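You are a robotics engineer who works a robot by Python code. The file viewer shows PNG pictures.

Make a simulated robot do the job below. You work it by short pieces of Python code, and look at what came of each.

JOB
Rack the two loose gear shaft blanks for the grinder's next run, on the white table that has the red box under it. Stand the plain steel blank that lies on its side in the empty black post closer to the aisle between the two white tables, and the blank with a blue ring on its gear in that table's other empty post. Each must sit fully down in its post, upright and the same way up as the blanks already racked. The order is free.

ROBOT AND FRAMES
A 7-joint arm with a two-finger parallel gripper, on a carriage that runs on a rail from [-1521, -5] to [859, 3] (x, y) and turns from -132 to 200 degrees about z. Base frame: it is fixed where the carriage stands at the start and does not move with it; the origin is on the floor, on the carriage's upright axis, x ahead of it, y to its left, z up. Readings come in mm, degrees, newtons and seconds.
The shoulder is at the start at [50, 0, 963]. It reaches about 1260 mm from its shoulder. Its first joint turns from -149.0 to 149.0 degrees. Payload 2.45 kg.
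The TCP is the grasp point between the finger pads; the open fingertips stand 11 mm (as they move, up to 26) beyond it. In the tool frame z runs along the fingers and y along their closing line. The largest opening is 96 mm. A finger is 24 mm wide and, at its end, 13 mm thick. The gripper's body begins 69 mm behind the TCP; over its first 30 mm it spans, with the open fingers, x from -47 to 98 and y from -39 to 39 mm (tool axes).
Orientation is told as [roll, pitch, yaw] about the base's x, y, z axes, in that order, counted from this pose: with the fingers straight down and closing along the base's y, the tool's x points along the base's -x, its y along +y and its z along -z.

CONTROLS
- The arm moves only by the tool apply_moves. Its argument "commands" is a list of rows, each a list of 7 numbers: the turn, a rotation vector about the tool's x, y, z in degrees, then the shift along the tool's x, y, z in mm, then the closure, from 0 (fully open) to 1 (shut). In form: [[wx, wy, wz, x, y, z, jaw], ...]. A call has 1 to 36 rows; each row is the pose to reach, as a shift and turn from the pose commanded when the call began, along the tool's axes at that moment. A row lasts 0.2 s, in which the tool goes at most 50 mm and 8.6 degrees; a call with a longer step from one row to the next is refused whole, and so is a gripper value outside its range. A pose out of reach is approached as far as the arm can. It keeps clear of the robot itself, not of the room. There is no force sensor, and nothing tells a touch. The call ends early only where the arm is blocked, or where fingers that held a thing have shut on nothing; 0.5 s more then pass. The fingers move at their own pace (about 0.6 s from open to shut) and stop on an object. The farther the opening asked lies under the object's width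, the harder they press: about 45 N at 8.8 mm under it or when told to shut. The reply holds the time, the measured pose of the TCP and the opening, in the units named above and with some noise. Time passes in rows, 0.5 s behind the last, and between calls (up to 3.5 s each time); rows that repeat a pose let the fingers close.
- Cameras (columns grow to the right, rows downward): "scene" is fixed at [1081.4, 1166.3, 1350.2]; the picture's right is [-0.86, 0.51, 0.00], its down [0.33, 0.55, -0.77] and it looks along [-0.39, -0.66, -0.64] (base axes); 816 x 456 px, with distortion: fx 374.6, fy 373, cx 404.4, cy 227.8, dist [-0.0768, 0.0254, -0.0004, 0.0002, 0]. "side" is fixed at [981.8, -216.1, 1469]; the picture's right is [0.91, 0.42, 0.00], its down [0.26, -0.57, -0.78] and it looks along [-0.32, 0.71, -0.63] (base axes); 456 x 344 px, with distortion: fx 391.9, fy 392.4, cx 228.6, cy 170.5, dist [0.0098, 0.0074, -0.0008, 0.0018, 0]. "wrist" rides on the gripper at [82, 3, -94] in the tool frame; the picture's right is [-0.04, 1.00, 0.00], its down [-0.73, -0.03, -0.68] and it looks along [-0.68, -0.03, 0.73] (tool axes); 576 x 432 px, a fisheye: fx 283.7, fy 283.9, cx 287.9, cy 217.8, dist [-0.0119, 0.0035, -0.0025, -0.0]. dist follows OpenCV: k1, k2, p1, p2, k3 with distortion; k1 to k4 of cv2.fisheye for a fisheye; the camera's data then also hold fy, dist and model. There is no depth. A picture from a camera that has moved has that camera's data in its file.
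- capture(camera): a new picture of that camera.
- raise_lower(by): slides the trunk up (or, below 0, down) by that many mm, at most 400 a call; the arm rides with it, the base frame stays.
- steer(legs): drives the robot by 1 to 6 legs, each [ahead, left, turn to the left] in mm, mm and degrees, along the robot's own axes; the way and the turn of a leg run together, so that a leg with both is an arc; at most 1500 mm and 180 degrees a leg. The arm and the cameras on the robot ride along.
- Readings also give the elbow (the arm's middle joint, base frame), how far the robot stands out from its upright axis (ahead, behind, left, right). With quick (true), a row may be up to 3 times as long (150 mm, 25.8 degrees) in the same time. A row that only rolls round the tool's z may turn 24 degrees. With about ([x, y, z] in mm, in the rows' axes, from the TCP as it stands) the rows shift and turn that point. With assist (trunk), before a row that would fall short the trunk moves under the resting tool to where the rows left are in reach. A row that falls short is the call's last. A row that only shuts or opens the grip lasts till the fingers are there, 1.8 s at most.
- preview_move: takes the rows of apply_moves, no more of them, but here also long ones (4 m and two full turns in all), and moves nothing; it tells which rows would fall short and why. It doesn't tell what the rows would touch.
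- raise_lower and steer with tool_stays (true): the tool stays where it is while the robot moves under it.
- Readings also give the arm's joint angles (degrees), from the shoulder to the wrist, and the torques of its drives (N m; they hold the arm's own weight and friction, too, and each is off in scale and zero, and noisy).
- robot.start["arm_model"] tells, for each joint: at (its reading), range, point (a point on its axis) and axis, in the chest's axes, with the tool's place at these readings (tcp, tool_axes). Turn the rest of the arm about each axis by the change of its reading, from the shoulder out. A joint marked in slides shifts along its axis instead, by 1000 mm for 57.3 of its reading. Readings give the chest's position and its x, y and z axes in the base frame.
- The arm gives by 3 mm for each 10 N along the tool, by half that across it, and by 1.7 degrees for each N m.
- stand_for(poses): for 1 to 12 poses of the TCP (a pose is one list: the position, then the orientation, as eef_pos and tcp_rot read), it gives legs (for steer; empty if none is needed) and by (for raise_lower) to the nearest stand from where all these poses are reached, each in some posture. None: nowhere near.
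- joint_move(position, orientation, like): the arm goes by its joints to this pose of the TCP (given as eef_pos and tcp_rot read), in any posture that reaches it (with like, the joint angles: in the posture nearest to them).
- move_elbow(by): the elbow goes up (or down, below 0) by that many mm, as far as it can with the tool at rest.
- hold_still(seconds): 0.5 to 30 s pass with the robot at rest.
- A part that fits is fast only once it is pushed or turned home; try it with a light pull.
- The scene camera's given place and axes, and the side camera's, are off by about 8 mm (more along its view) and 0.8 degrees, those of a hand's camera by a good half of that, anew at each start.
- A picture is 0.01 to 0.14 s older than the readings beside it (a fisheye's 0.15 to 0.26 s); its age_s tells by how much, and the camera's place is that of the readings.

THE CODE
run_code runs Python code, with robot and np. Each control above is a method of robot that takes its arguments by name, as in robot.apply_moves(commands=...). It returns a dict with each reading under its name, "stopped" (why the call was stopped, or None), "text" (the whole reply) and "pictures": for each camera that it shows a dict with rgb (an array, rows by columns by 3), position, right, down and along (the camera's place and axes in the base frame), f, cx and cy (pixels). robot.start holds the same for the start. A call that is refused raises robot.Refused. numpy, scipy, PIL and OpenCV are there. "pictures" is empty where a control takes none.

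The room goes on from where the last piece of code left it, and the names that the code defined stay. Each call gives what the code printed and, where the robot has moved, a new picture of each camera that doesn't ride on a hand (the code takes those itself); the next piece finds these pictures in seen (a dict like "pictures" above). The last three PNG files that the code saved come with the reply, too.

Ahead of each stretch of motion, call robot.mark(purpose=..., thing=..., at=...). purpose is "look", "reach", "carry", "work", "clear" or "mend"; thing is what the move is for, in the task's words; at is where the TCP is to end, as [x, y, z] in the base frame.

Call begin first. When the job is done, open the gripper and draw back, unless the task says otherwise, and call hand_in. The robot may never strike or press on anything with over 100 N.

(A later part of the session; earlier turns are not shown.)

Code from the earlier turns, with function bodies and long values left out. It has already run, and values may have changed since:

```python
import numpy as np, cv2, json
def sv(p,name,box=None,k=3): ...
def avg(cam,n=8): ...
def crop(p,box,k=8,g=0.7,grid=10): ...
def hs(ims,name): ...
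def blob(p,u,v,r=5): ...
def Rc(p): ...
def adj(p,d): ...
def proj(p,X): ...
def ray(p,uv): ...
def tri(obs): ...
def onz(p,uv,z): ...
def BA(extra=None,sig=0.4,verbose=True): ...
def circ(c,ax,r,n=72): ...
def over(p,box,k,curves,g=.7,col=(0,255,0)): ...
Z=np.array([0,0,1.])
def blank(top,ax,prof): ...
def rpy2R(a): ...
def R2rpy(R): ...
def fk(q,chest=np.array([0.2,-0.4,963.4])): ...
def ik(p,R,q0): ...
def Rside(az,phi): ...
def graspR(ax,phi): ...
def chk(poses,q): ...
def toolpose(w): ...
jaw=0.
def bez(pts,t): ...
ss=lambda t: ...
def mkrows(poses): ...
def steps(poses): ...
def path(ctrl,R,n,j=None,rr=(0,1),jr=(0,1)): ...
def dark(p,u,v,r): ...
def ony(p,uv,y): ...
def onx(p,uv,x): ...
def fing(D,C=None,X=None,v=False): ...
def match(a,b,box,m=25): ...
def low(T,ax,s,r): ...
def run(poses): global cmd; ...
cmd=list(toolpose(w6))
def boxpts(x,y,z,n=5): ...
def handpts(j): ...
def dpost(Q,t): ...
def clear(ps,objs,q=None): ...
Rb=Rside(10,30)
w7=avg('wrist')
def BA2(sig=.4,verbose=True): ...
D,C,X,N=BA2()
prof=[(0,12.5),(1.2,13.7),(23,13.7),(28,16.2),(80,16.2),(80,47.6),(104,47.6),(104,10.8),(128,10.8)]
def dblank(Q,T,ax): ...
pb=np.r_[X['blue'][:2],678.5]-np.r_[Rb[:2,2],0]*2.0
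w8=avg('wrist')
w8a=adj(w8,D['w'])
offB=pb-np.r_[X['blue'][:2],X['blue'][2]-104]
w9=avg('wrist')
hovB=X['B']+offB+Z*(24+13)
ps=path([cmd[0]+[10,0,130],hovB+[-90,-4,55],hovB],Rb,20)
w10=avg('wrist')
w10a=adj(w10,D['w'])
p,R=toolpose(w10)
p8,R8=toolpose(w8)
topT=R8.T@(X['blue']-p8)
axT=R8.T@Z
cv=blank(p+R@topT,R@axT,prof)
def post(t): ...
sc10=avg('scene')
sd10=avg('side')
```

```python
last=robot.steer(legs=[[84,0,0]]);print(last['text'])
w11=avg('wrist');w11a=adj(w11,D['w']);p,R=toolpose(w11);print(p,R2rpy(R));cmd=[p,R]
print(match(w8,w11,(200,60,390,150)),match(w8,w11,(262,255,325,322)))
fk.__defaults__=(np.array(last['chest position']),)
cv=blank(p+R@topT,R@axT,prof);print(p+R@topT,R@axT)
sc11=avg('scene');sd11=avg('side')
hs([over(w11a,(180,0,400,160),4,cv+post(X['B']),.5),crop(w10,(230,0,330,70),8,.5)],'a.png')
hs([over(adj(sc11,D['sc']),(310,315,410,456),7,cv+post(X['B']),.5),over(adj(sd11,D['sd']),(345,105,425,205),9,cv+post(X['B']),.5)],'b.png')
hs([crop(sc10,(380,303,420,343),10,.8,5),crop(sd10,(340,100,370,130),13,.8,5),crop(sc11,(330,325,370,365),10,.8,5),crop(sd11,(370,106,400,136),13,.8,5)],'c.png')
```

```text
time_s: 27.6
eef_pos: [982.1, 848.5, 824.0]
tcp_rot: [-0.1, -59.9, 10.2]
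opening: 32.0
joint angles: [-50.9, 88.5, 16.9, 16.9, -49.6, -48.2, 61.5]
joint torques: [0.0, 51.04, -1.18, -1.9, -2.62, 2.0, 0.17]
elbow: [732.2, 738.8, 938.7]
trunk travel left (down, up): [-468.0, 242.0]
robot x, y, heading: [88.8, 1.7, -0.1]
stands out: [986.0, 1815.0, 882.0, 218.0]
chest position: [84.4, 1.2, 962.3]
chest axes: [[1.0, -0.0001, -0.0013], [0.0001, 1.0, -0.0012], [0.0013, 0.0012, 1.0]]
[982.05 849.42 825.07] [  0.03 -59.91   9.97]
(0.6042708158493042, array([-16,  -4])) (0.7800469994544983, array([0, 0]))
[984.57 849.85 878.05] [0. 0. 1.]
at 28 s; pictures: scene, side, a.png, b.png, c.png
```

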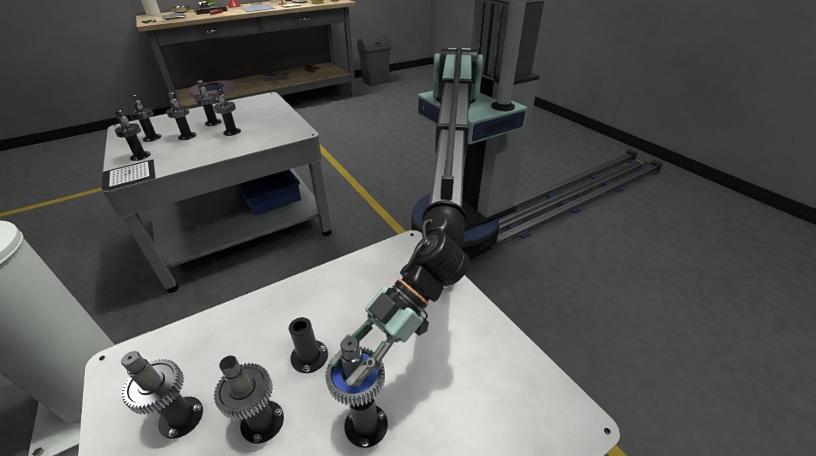

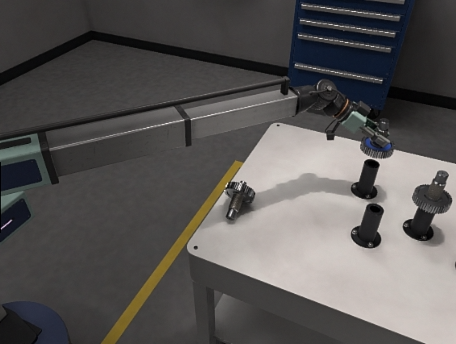

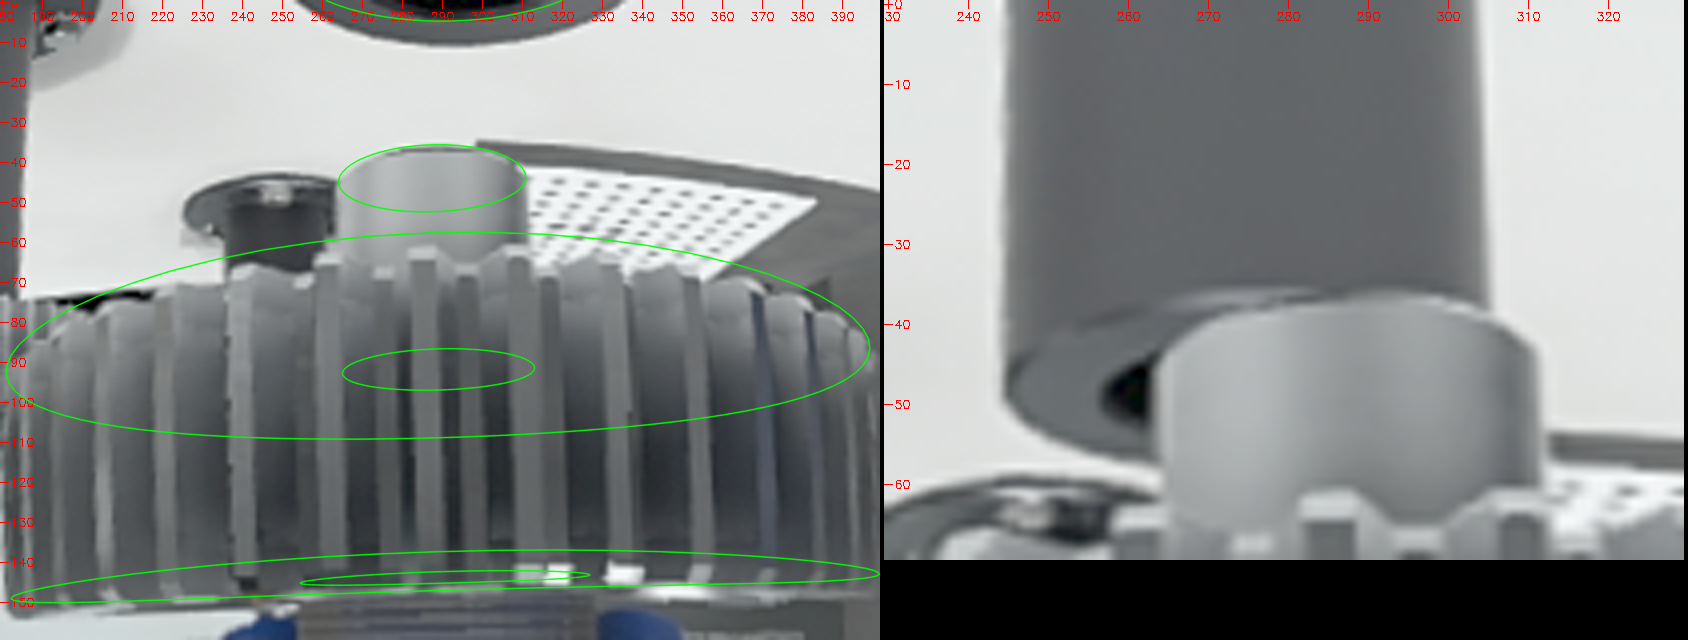

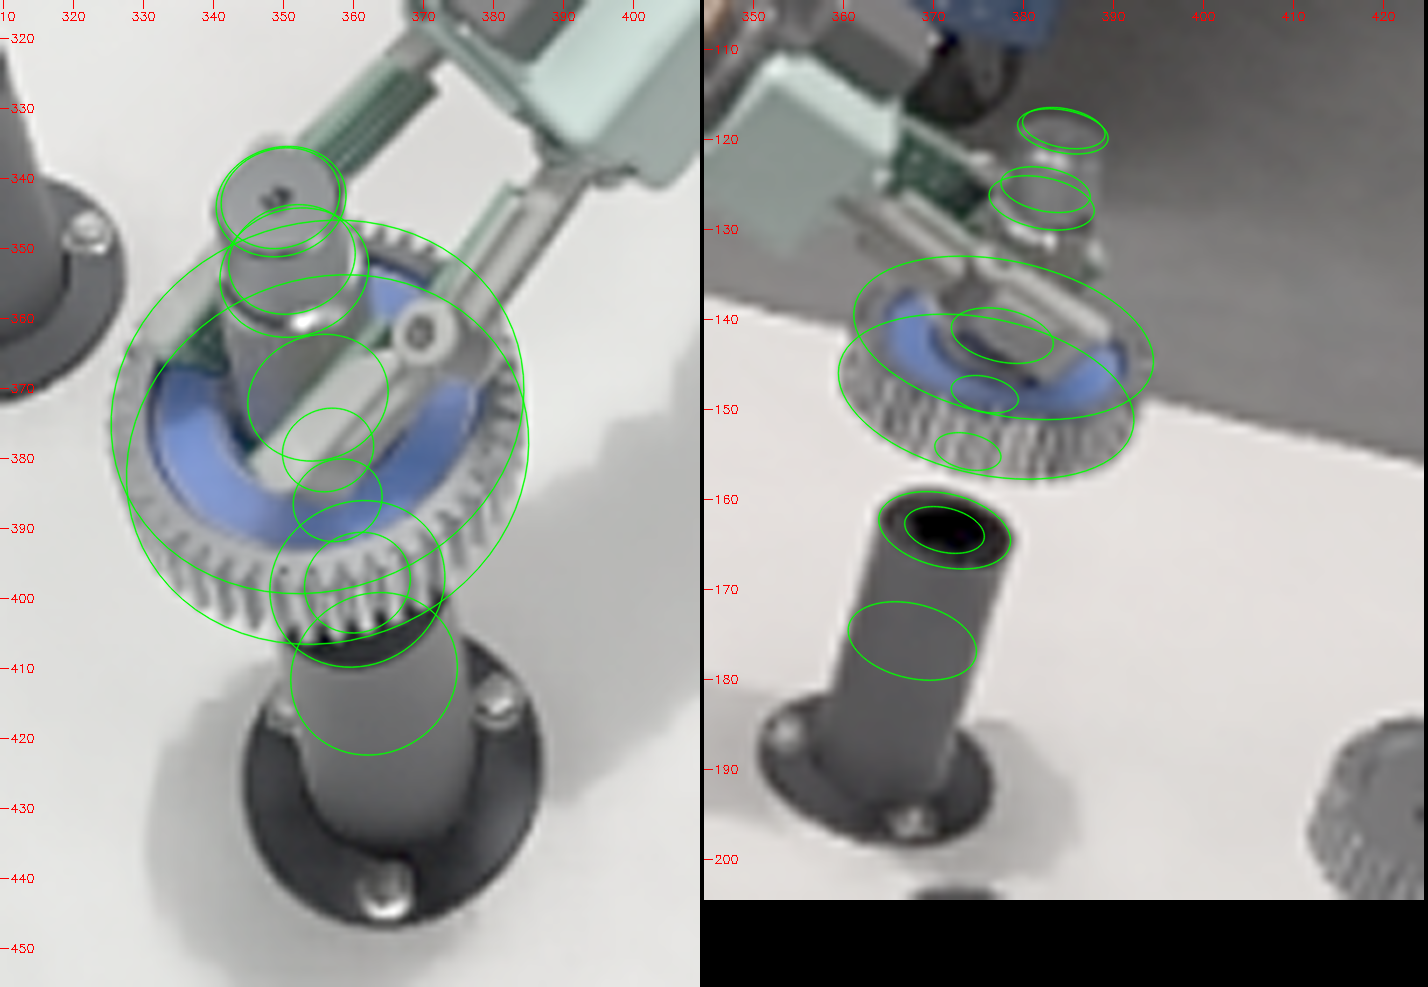

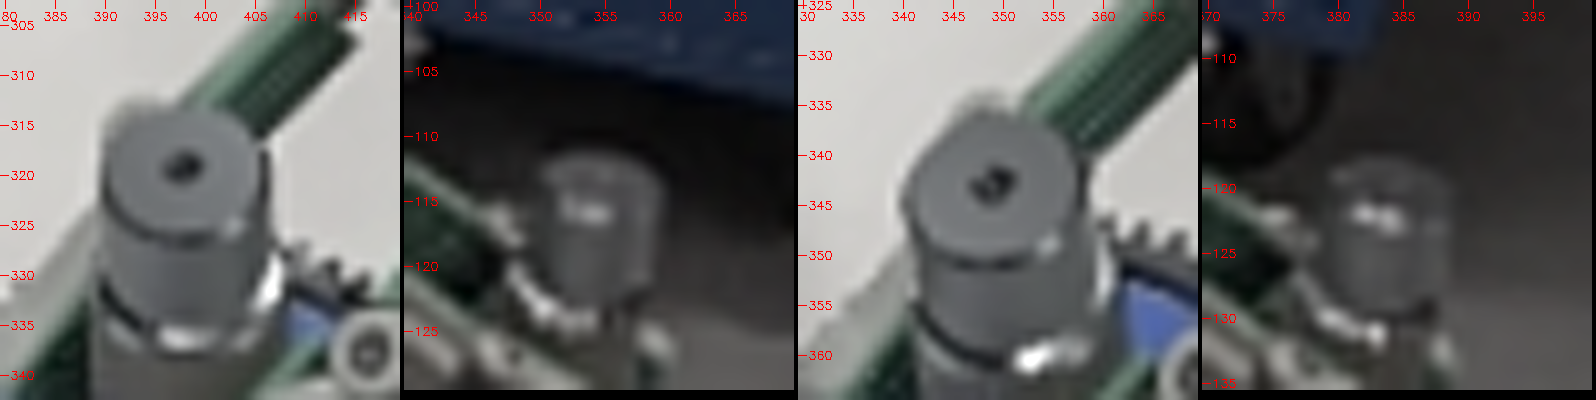

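```python
Rb2=Rside(24,30)
def tcp_for(top,R): return np.array(top)-R@topT
tg=tcp_for(np.r_[X['B'][:2]+[0,.5],X['B'][2]+128+11],Rb2)
ps=path([tg],Rb2,7);pv=robot.preview_move(commands=mkrows(ps))['text'];print(pv,ik(tg-Z*40,Rb2,np.array(last['joint angles'])))
assert pv.startswith('every')
run(ps)
w12=avg('wrist');w12a=adj(w12,D['w']);p,R=toolpose(w12);print(p,R2rpy(R))
cv=blank(p+R@topT,R@axT,prof);print(p+R@topT,R@axT)
sc12=avg('scene');sd12=avg('side')
hs([over(w12a,(215,0,365,80),6,cv+post(X['B']),.5),crop(w12,(215,0,365,80),6,.5)],'a.png')
hs([over(adj(sc12,D['sc']),(310,325,410,456),7,cv+post(X['B']),.5),over(adj(sd12,D['sd']),(345,110,425,205),9,cv+post(X['B']),.5)],'b.png')
```

```text
every row is in reach [-48.9   84.76  16.41  16.41 -40.55 -34.12  48.38]
time_s: 30.2
eef_pos: [982.1, 853.5, 797.9]
tcp_rot: [-0.1, -59.9, 24.1]
opening: 32.0
joint angles: [-49.0, 87.0, 16.3, 16.3, -38.9, -35.9, 46.3]
joint torques: [-0.21, 50.45, -2.56, -3.42, -1.75, 2.78, 0.15]
elbow: [744.0, 701.8, 917.1]
joints allow a turn about the tool's z of: [120.0, -210.0]
trunk travel left (down, up): [-468.0, 242.0]
robot x, y, heading: [89.3, 1.7, -0.1]
stands out: [985.0, 1816.0, 890.0, 218.0]
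chest position: [84.9, 1.2, 962.3]
chest axes: [[1.0, -0.0001, -0.0013], [0.0001, 1.0, -0.0013], [0.0013, 0.0013, 1.0]] 
stopped: None
cmd [981.89 852.71 799.82] [  0. -60.  24.]
[981.87 853.23 798.49] [ -0.09 -60.11  23.94]
[984.02 854.22 851.48] [-0.  0.  1.]
at 30 s; pictures: scene, side, a.png, b.png
```

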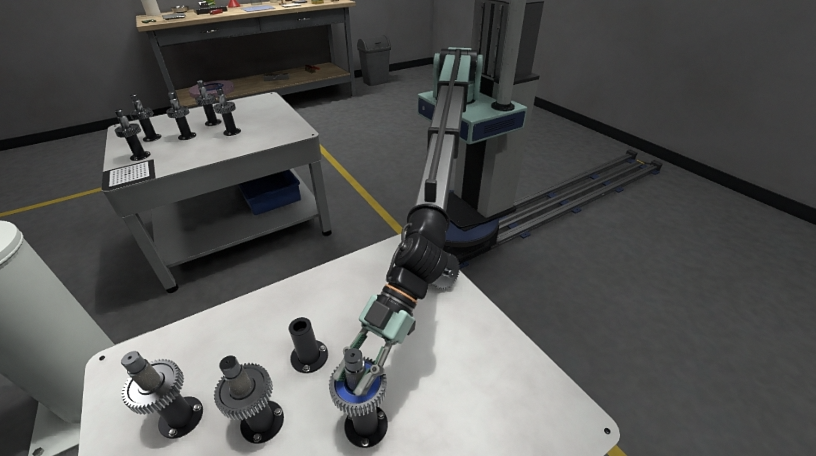

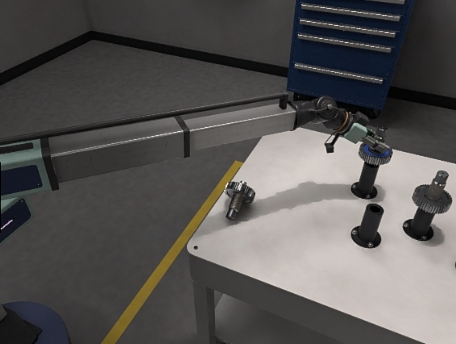

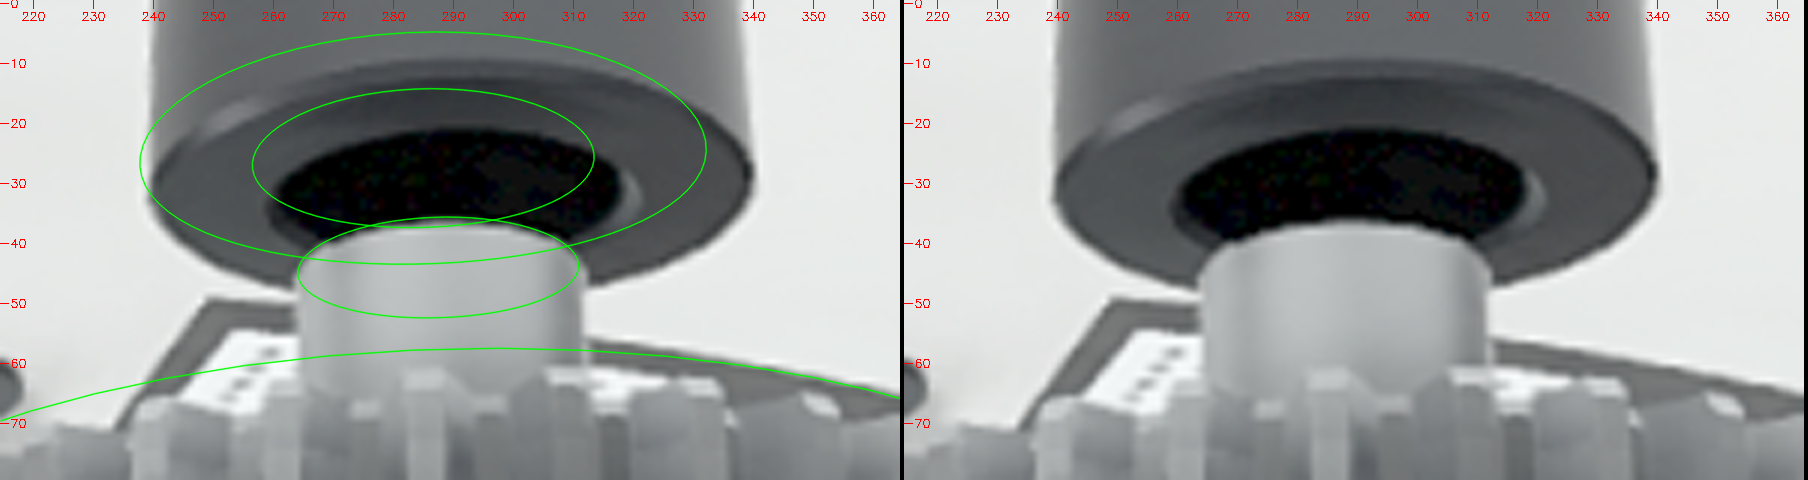

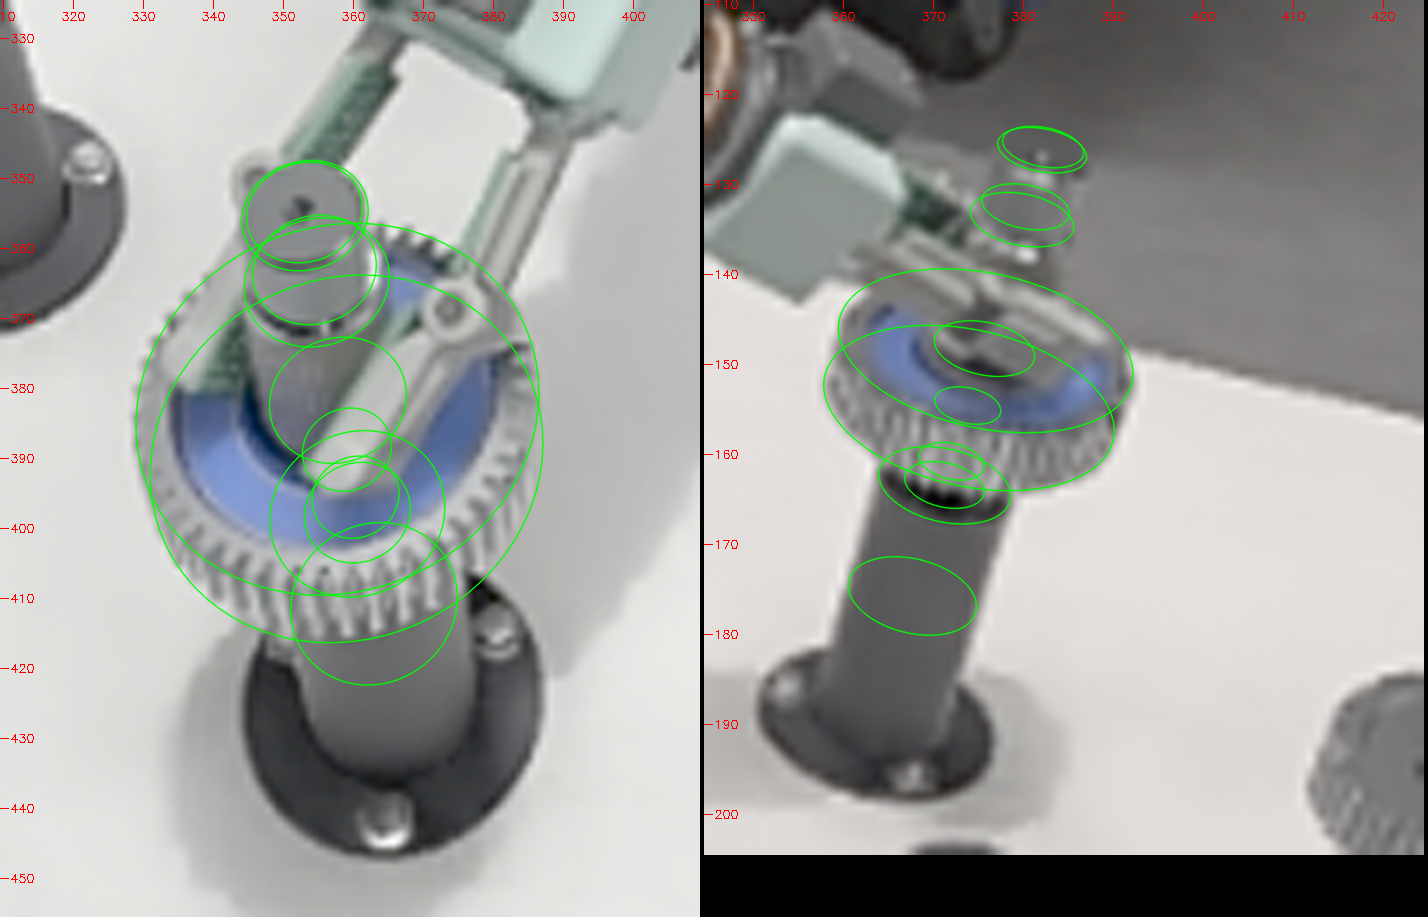

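```python
t0=last['joint torques'][1]; c0=cmd[0]+np.array([-.4,.8,0])
run(path([c0-Z*3,c0-Z*14],Rb2,4))
if last['joint torques'][1]>t0-8 and not last['stopped']:
    run(path([c0-Z*35.5],Rb2,6))
w13=avg('wrist');w13a=adj(w13,D['w']);p,R=toolpose(w13);print(p,R2rpy(R))
print(p+R@topT,match(w12,w13,(262,255,325,322)))
cv=blank(X['B']+Z*103.6,Z,prof)
sc13=avg('scene');sd13=avg('side')
hs([crop(w12,(160,0,420,340),3,.5),crop(w13,(160,0,420,340),3,.5)],'a.png')
hs([over(adj(sc13,D['sc']),(310,325,410,456),7,cv,.5),over(adj(sd13,D['sd']),(345,110,425,205),9,cv,.5)],'b.png')
```

```text
time_s: 31.5
eef_pos: [981.2, 853.0, 784.8]
tcp_rot: [-0.1, -59.9, 24.1]
opening: 32.0
joint angles: [-49.0, 86.3, 16.3, 16.3, -39.6, -35.3, 47.2]
joint torques: [0.03, 49.8, -3.14, -3.34, -1.73, 2.83, 0.28]
elbow: [745.9, 699.6, 900.0]
joints allow a turn about the tool's z of: [120.0, -220.0]
trunk travel left (down, up): [-468.0, 242.0]
robot x, y, heading: [89.3, 1.7, -0.1]
stands out: [985.0, 1816.0, 891.0, 219.0]
chest position: [84.9, 1.2, 962.3]
chest axes: [[1.0, -0.0001, -0.0014], [0.0001, 1.0, -0.0013], [0.0014, 0.0013, 1.0]] 
stopped: None
cmd [981.49 853.51 785.82] [ -0. -60.  24.]
time_s: 32.8
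eef_pos: [982.5, 852.4, 767.7]
tcp_rot: [0.0, -60.2, 23.9]
opening: 32.0
joint angles: [-49.0, 85.2, 16.4, 16.4, -40.5, -34.4, 48.3]
joint torques: [-0.38, 41.0, -5.43, -5.46, -0.99, 1.7, 0.22]
elbow: [744.6, 701.0, 884.6]
joints allow a turn about the tool's z of: [120.0, -220.0]
trunk travel left (down, up): [-468.0, 242.0]
robot x, y, heading: [89.3, 1.7, -0.1]
stands out: [985.0, 1816.0, 891.0, 219.0]
chest position: [84.5, 0.8, 962.5]
chest axes: [[1.0, -0.0002, -0.0008], [0.0002, 1.0, -0.0007], [0.0008, 0.0007, 1.0]] 
stopped: None
cmd [981.49 853.51 764.32] [  0. -60.  24.]
[981.29 853.42 767.31] [  0.2  -60.17  23.67]
[983.44 854.27 820.3 ] (0.9948202967643738, array([0, 0]))
at 33 s; pictures: scene, side, a.png, b.png
```

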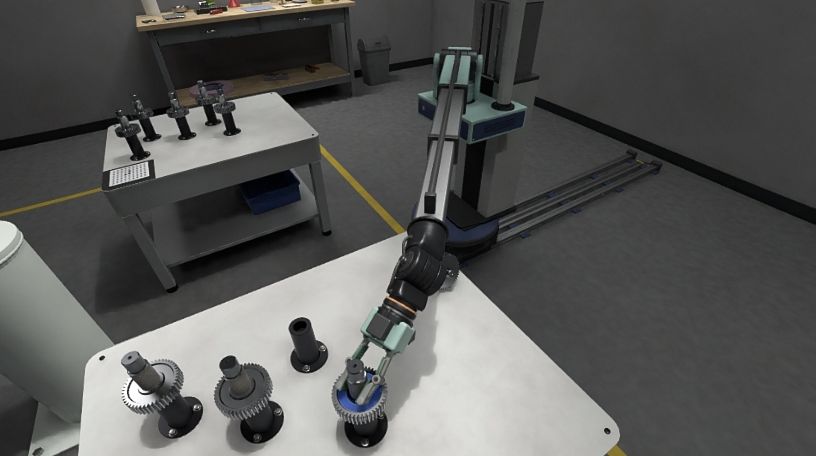

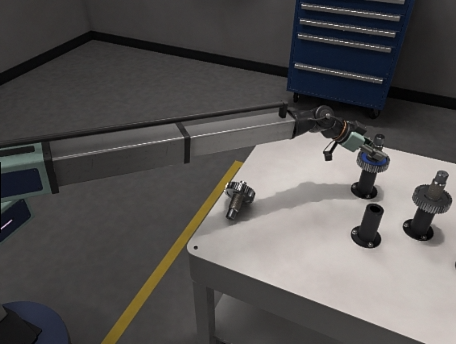

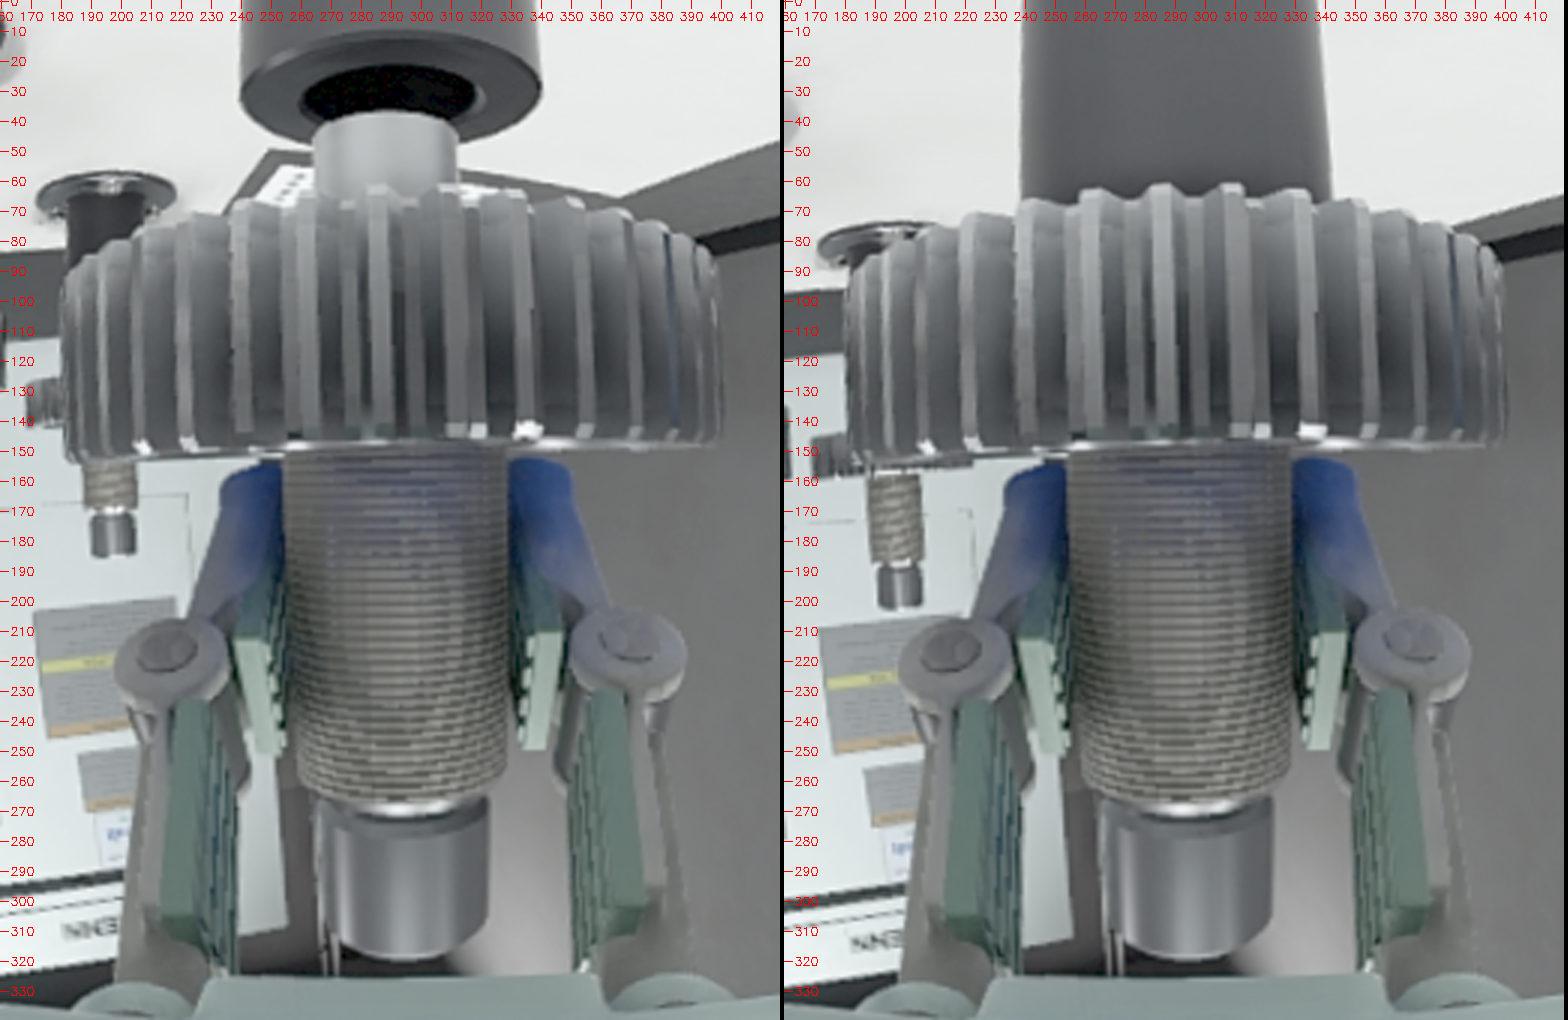

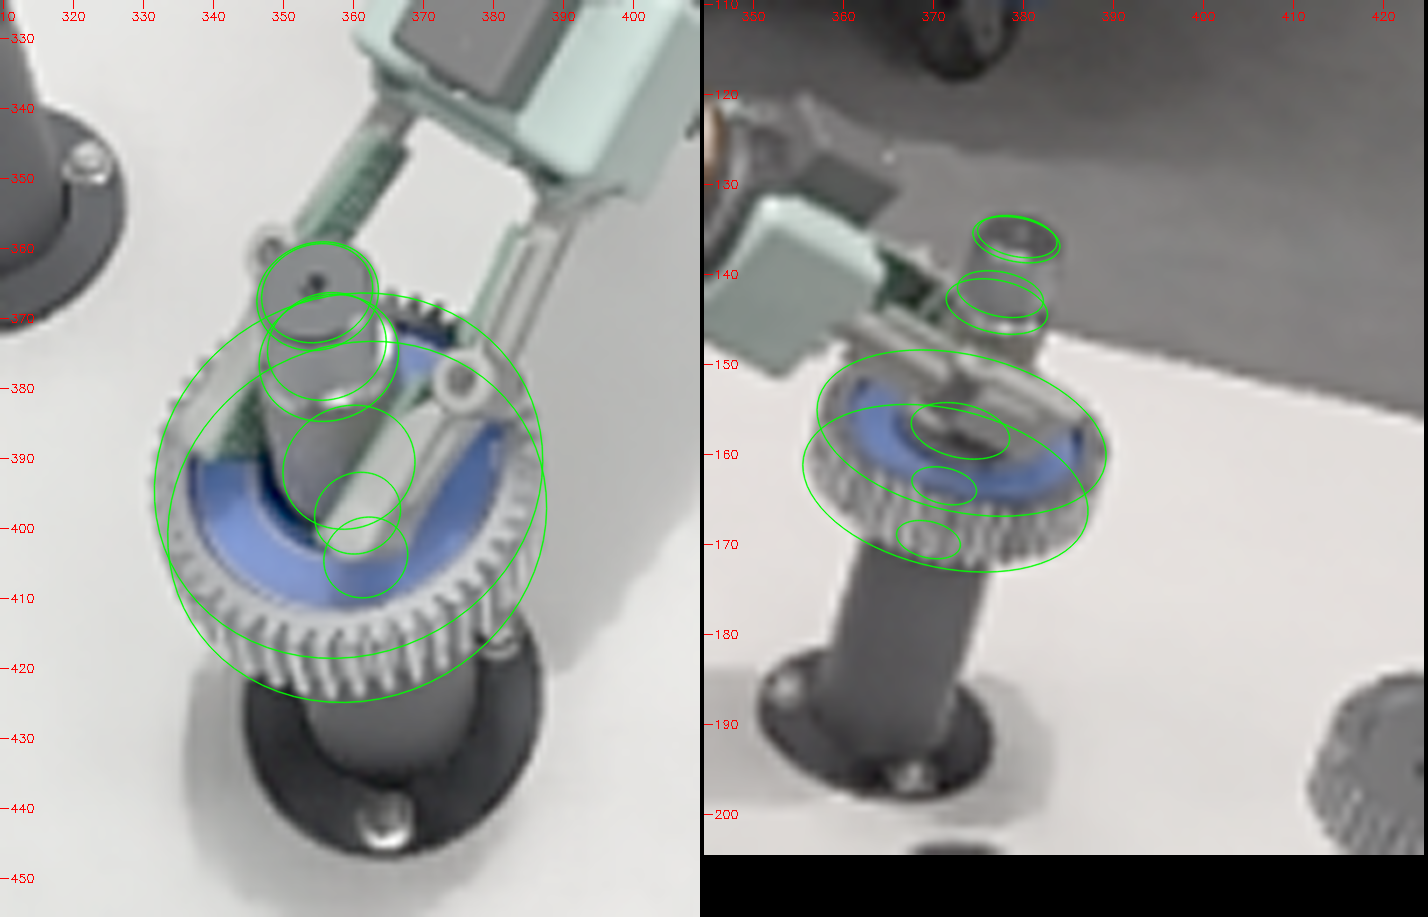

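```python
ax=(X['T']-X['Bt']);ax/=np.linalg.norm(ax)
h=np.r_[ax[:2],0];h/=np.linalg.norm(h); ax6=h*np.cos(np.radians(22.6))-Z*np.sin(np.radians(22.6))
T6=X['B6']+ax6*128;print(T6,low(T6,ax6,80,47.6),low(T6,ax6,1.2,13.7),topT,axT)
Rg=graspR(ax6,30);pg=T6-Rg@topT;pre=pg-Rg[:,2]*70;print(Rg,pg,Rg@axT,ax6)
objs=[(T6,ax6),(X['B']+Z*106,Z),(X['r1'],Z)]
c0=[cmd[0].copy(),cmd[1].copy()];j0=jaw
cmd=[c0[0]-Z*1.5,c0[1]];jaw=0.3
ps=path([cmd[0]-Rb2[:,2]*150,[760,600,850],pre-Rg[:,2]*90,pre],Rg,29,rr=(.12,.97))
print(steps(ps));m=clear(ps,objs)
cmd=c0;jaw=j0
print(robot.preview_move(commands=mkrows(ps))['text'])
print('table edge',onz(C['w1'],(206,100),603),onz(C['sc'],(500,308),603))
```

```text
[640.07 536.92 616.16] [635.34 628.95 602.95] [639.74 543.29 603.97] [-47.12   0.   -24.35] [-0.87  0.   -0.5 ]
[[-0.03  1.   -0.04]
 [ 0.61  0.05  0.79]
 [ 0.79  0.   -0.61]] [637.61 584.82 638.8 ] [ 0.05 -0.92 -0.38] [ 0.05 -0.92 -0.38]
(np.float64(34.57192268142166), np.float64(8.715589827107836))
[980. 853. 764.] [197.   1. 107. 141.  29. 110.] [-49.  85.  16.  16. -40. -34.  48.]
[975. 850. 767.] [197.   4. 111. 141.  32. 113.] [-49.  85.  16.  16. -40. -35.  48.]
[967. 846. 771.] [196.   8. 117. 140.  36. 118.] [-49.  85.  16.  16. -40. -35.  48.]
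[957. 840. 777.] [195.  14. 125. 138.  42. 124.] [-49.  86.  16.  16. -40. -35.  48.]
[945. 832. 784.] [193.  18. 135. 135.  51. 131.] [-50.  86.  15.  15. -39. -36.  49.]
[930. 820. 791.] [183.  25. 148. 132.  63. 140.] [-50.  87.  15.  15. -37. -38.  49.]
[914. 806. 798.] [174.  40. 163. 131.  79. 150.] [-50.  87.  14.  14. -35. -40.  50.]
[896. 789. 804.] [166.  60. 181. 133.  98. 161.] [-50.  88.  14.  14. -32. -42.  52.]
[877. 768. 809.] [160.  83. 203. 136. 120. 171.] [-50.  89.  13.  13. -28. -45.  54.]
[857. 745. 813.] [150. 107. 228. 143. 144. 171.] [-49.  90.  12.  12. -24. -47.  56.]
[836. 720. 815.] [138. 130. 256. 157. 166. 169.] [-49.  90.  12.  12. -20. -50.  59.]
[815. 694. 814.] [130. 154. 281. 176. 190. 165.] [-48.  91.  11.  11. -15. -53.  62.]
[794. 666. 811.] [125. 181. 299. 200. 215. 160.] [-47.  91.  10.  10. -10. -55.  65.]
[773. 639. 806.] [115. 208. 317. 220. 242. 153.] [-46.  92.   9.   9.  -5. -57.  69.]
[753. 613. 799.] [ 94. 236. 335. 230. 268. 146.] [-45.  91.   8.   8.   0. -59.  72.]
[734. 589. 789.] [ 76. 262. 354. 240. 294. 138.] [-43.  91.   8.   8.   6. -60.  75.]
[716. 567. 778.] [ 66. 288. 374. 253. 318. 127.] [-42.  90.   7.   7.  12. -61.  79.]
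[700. 549. 767.] [ 63. 311. 392. 266. 340. 115.] [-40.  89.   6.   6.  17. -61.  82.]
[686. 534. 754.] [ 62. 330. 409. 279. 358. 104.] [-39.  88.   6.   6.  23. -61.  85.]
[674. 524. 742.] [ 63. 346. 424. 292. 373.  94.] [-37.  86.   6.   6.  28. -61.  87.]
[664. 516. 730.] [ 64. 358. 437. 303. 384.  85.] [-36.  84.   5.   5.  33. -61.  90.]
[656. 513. 719.] [ 58. 366. 446. 312. 391.  77.] [-35.  83.   5.   5.  38. -60.  92.]
[650. 513. 709.] [ 52. 371. 452. 319. 396.  71.] [-35.  81.   5.   5.  42. -60.  94.]
[646. 514. 700.] [ 48. 373. 455. 322. 398.  66.] [-34.  80.   5.   5.  46. -59.  95.]
[643. 518. 694.] [ 43. 373. 456. 323. 398.  62.] [-34.  78.   5.   5.  49. -58.  97.]
[641. 522. 688.] [ 39. 372. 456. 323. 396.  59.] [-34.  78.   5.   5.  52. -58.  98.]
[641. 526. 684.] [ 36. 371. 455. 323. 395.  57.] [-34.  77.   5.   5.  53. -57.  98.]
[641. 528. 682.] [ 33. 370. 455. 322. 393.  55.] [-35.  77.   5.   5.  54. -57.  99.]
[640. 529. 681.] [ 32. 369. 455. 322. 392.  54.] [-35.  77.   5.   5.  54. -57.  99.]
every row is in reach
table edge [564.49 615.17 603.  ] [561.87 772.34 603.  ]
at 33 s; pictures: scene, side
```

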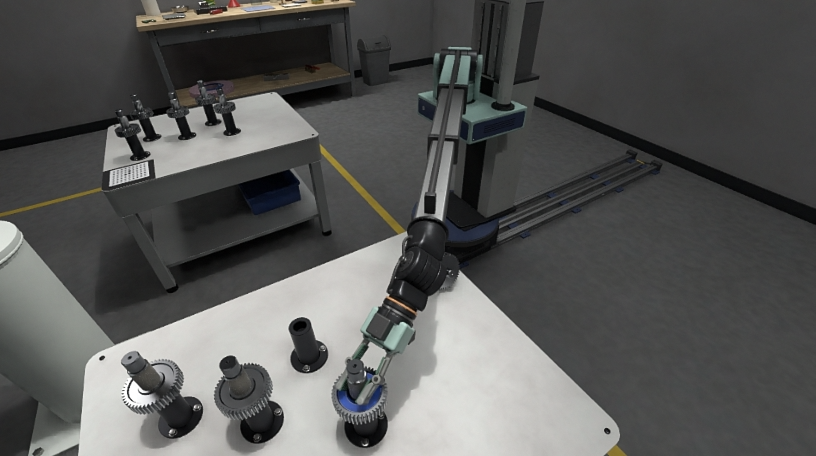

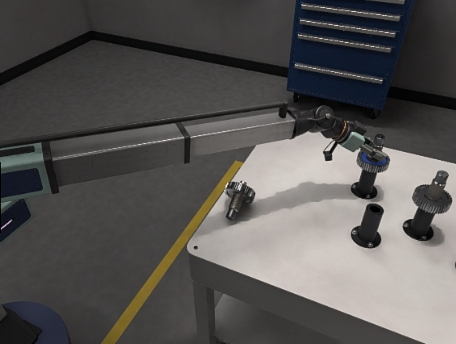

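```python
back=cmd[0]-Rb2[:,2]*65+Z*3
robot.mark(purpose='clear',thing='blank with a blue ring, seated in its post',at=list(map(float,back)))
jaw=0.3
run([(cmd[0],cmd[1],0.3)]+path([back],Rb2,5))
w14=avg('wrist')
robot.mark(purpose='reach',thing='plain steel blank lying on its side',at=list(map(float,pg)))
ps=path([cmd[0]-Rb2[:,2]*85,[750,590,840],pre-Rg[:,2]*80,pre],Rg,26,rr=(.02,1))
m=clear(ps,objs);pv=robot.preview_move(commands=mkrows(ps))['text'];print(steps(ps),pv)
assert m.min()>20 and pv.startswith('every')
run(ps)
w15=avg('wrist');w15a=adj(w15,D['w']);p,R=toolpose(w15);print(p,R2rpy(R))
hs([over(adj(w14,D['w']),(150,0,430,260),4,blank(X['B']+Z*106,Z,prof),.5)],'a.png')
hs([over(w15a,(200,5,390,230),4,blank(T6,ax6,prof),.5),over(adj(w7,D['w']),(200,5,390,230),4,blank(X['blue'],Z,prof),.5)],'b.png')
```

```text
time_s: 35.7
eef_pos: [929.7, 830.7, 799.8]
tcp_rot: [0.1, -60.2, 23.8]
opening: 67.7
joint angles: [-50.4, 86.8, 14.9, 14.9, -40.5, -36.6, 48.4]
joint torques: [-0.33, 30.14, -1.17, -1.59, -0.53, 0.8, 0.21]
elbow: [696.3, 673.4, 914.1]
joints allow a turn about the tool's z of: [120.0, -220.0]
trunk travel left (down, up): [-468.0, 242.0]
robot x, y, heading: [89.3, 1.7, -0.1]
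stands out: [985.0, 1816.0, 882.0, 219.0]
chest position: [84.3, -0.1, 963.8]
chest axes: [[1.0, -0.0001, 0.0], [0.0001, 1.0, 0.0], [0.0, 0.0, 1.0]] 
stopped: None
cmd [930.07 830.62 799.82] [  0. -60.  24.]
[929. 830. 801.] [190.  29. 155. 145.  71. 147.] [-50.  87.  15.  15. -40. -37.  48.]
[925. 828. 803.] [189.  33. 158. 146.  74. 150.] [-50.  87.  15.  15. -39. -37.  48.]
[920. 825. 806.] [188.  38. 163. 146.  79. 155.] [-51.  88.  15.  15. -38. -39.  49.]
[912. 819. 809.] [187.  44. 171. 147.  87. 161.] [-51.  88.  14.  14. -35. -40.  50.]
[902. 810. 814.] [186.  53. 180. 147.  98. 169.] [-51.  89.  14.  14. -33. -43.  52.]
[889. 797. 817.] [185.  65. 193. 149. 111. 179.] [-50.  89.  14.  14. -29. -45.  54.]
[875. 781. 820.] [181.  81. 210. 149. 127. 179.] [-50.  90.  13.  13. -26. -47.  56.]
[858. 760. 822.] [173.  99. 230. 153. 144. 177.] [-50.  91.  13.  13. -22. -50.  59.]
[839. 736. 822.] [162. 123. 255. 162. 163. 174.] [-49.  91.  12.  12. -17. -52.  62.]
[820. 709. 820.] [153. 146. 277. 178. 183. 170.] [-48.  92.  11.  11. -13. -55.  65.]
[799. 681. 816.] [145. 171. 293. 200. 206. 164.] [-47.  92.  10.  10.  -8. -57.  68.]
[777. 652. 809.] [116. 198. 310. 218. 232. 157.] [-46.  92.  10.  10.  -2. -59.  71.]
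[756. 623. 801.] [ 92. 227. 329. 226. 260. 148.] [-44.  92.   9.   9.   3. -60.  75.]
[736. 596. 790.] [ 73. 257. 350. 237. 288. 138.] [-43.  91.   8.   8.   9. -61.  78.]
[716. 572. 777.] [ 61. 285. 371. 250. 314. 125.] [-41.  90.   7.   7.  14. -61.  81.]
[699. 552. 764.] [ 58. 310. 392. 265. 339. 113.] [-40.  89.   7.   7.  20. -62.  84.]
[683. 536. 750.] [ 58. 331. 411. 280. 358. 101.] [-38.  87.   6.   6.  25. -61.  86.]
[671. 524. 737.] [ 60. 347. 427. 294. 374.  90.] [-37.  85.   6.   6.  30. -61.  88.]
[660. 517. 724.] [ 60. 359. 439. 306. 385.  80.] [-36.  84.   5.   5.  35. -60.  91.]
[653. 514. 713.] [ 53. 367. 449. 315. 392.  72.] [-35.  82.   5.   5.  40. -60.  92.]
[647. 515. 703.] [ 48. 371. 453. 321. 396.  66.] [-35.  80.   5.   5.  44. -59.  94.]
[644. 518. 695.] [ 43. 372. 455. 323. 397.  61.] [-35.  79.   5.   5.  47. -58.  96.]
[642. 521. 689.] [ 39. 372. 456. 323. 396.  58.] [-35.  78.   5.   5.  50. -58.  97.]
[641. 525. 685.] [ 36. 371. 455. 323. 394.  56.] [-35.  77.   5.   5.  52. -57.  98.]
[641. 528. 682.] [ 33. 369. 455. 322. 393.  55.] [-35.  77.   5.   5.  53. -57.  98.]
[640. 529. 681.] [ 32. 369. 455. 322. 392.  54.] [-35.  77.   5.   5.  54. -57.  99.]
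(np.float64(36.83428035699317), np.float64(8.434153760147545)) every row is in reach
time_s: 41.4
eef_pos: [640.7, 529.9, 680.4]
tcp_rot: [0.0, 52.3, -87.0]
opening: 67.7
joint angles: [-34.8, 76.5, 5.3, 5.3, 53.4, -56.6, 99.0]
joint torques: [0.17, 18.69, -9.22, -7.49, 1.01, 0.29, 0.22]
elbow: [571.6, 301.8, 836.7]
joints allow a turn about the tool's z of: [70.0, -270.0]
trunk travel left (down, up): [-468.0, 242.0]
robot x, y, heading: [89.3, 1.7, -0.1]
stands out: [985.0, 1816.0, 555.0, 219.0]
chest position: [84.3, -0.1, 963.8]
chest axes: [[1.0, -0.0001, 0.0], [0.0001, 1.0, 0.0], [0.0, 0.0, 1.0]] 
stopped: None
cmd [640.46 529.29 681.31] [ -0.    52.6  -87.05]
[642.12 528.6  681.09] [  0.13  52.24 -87.15]
at 41 s; pictures: scene, side, a.png, b.png
```

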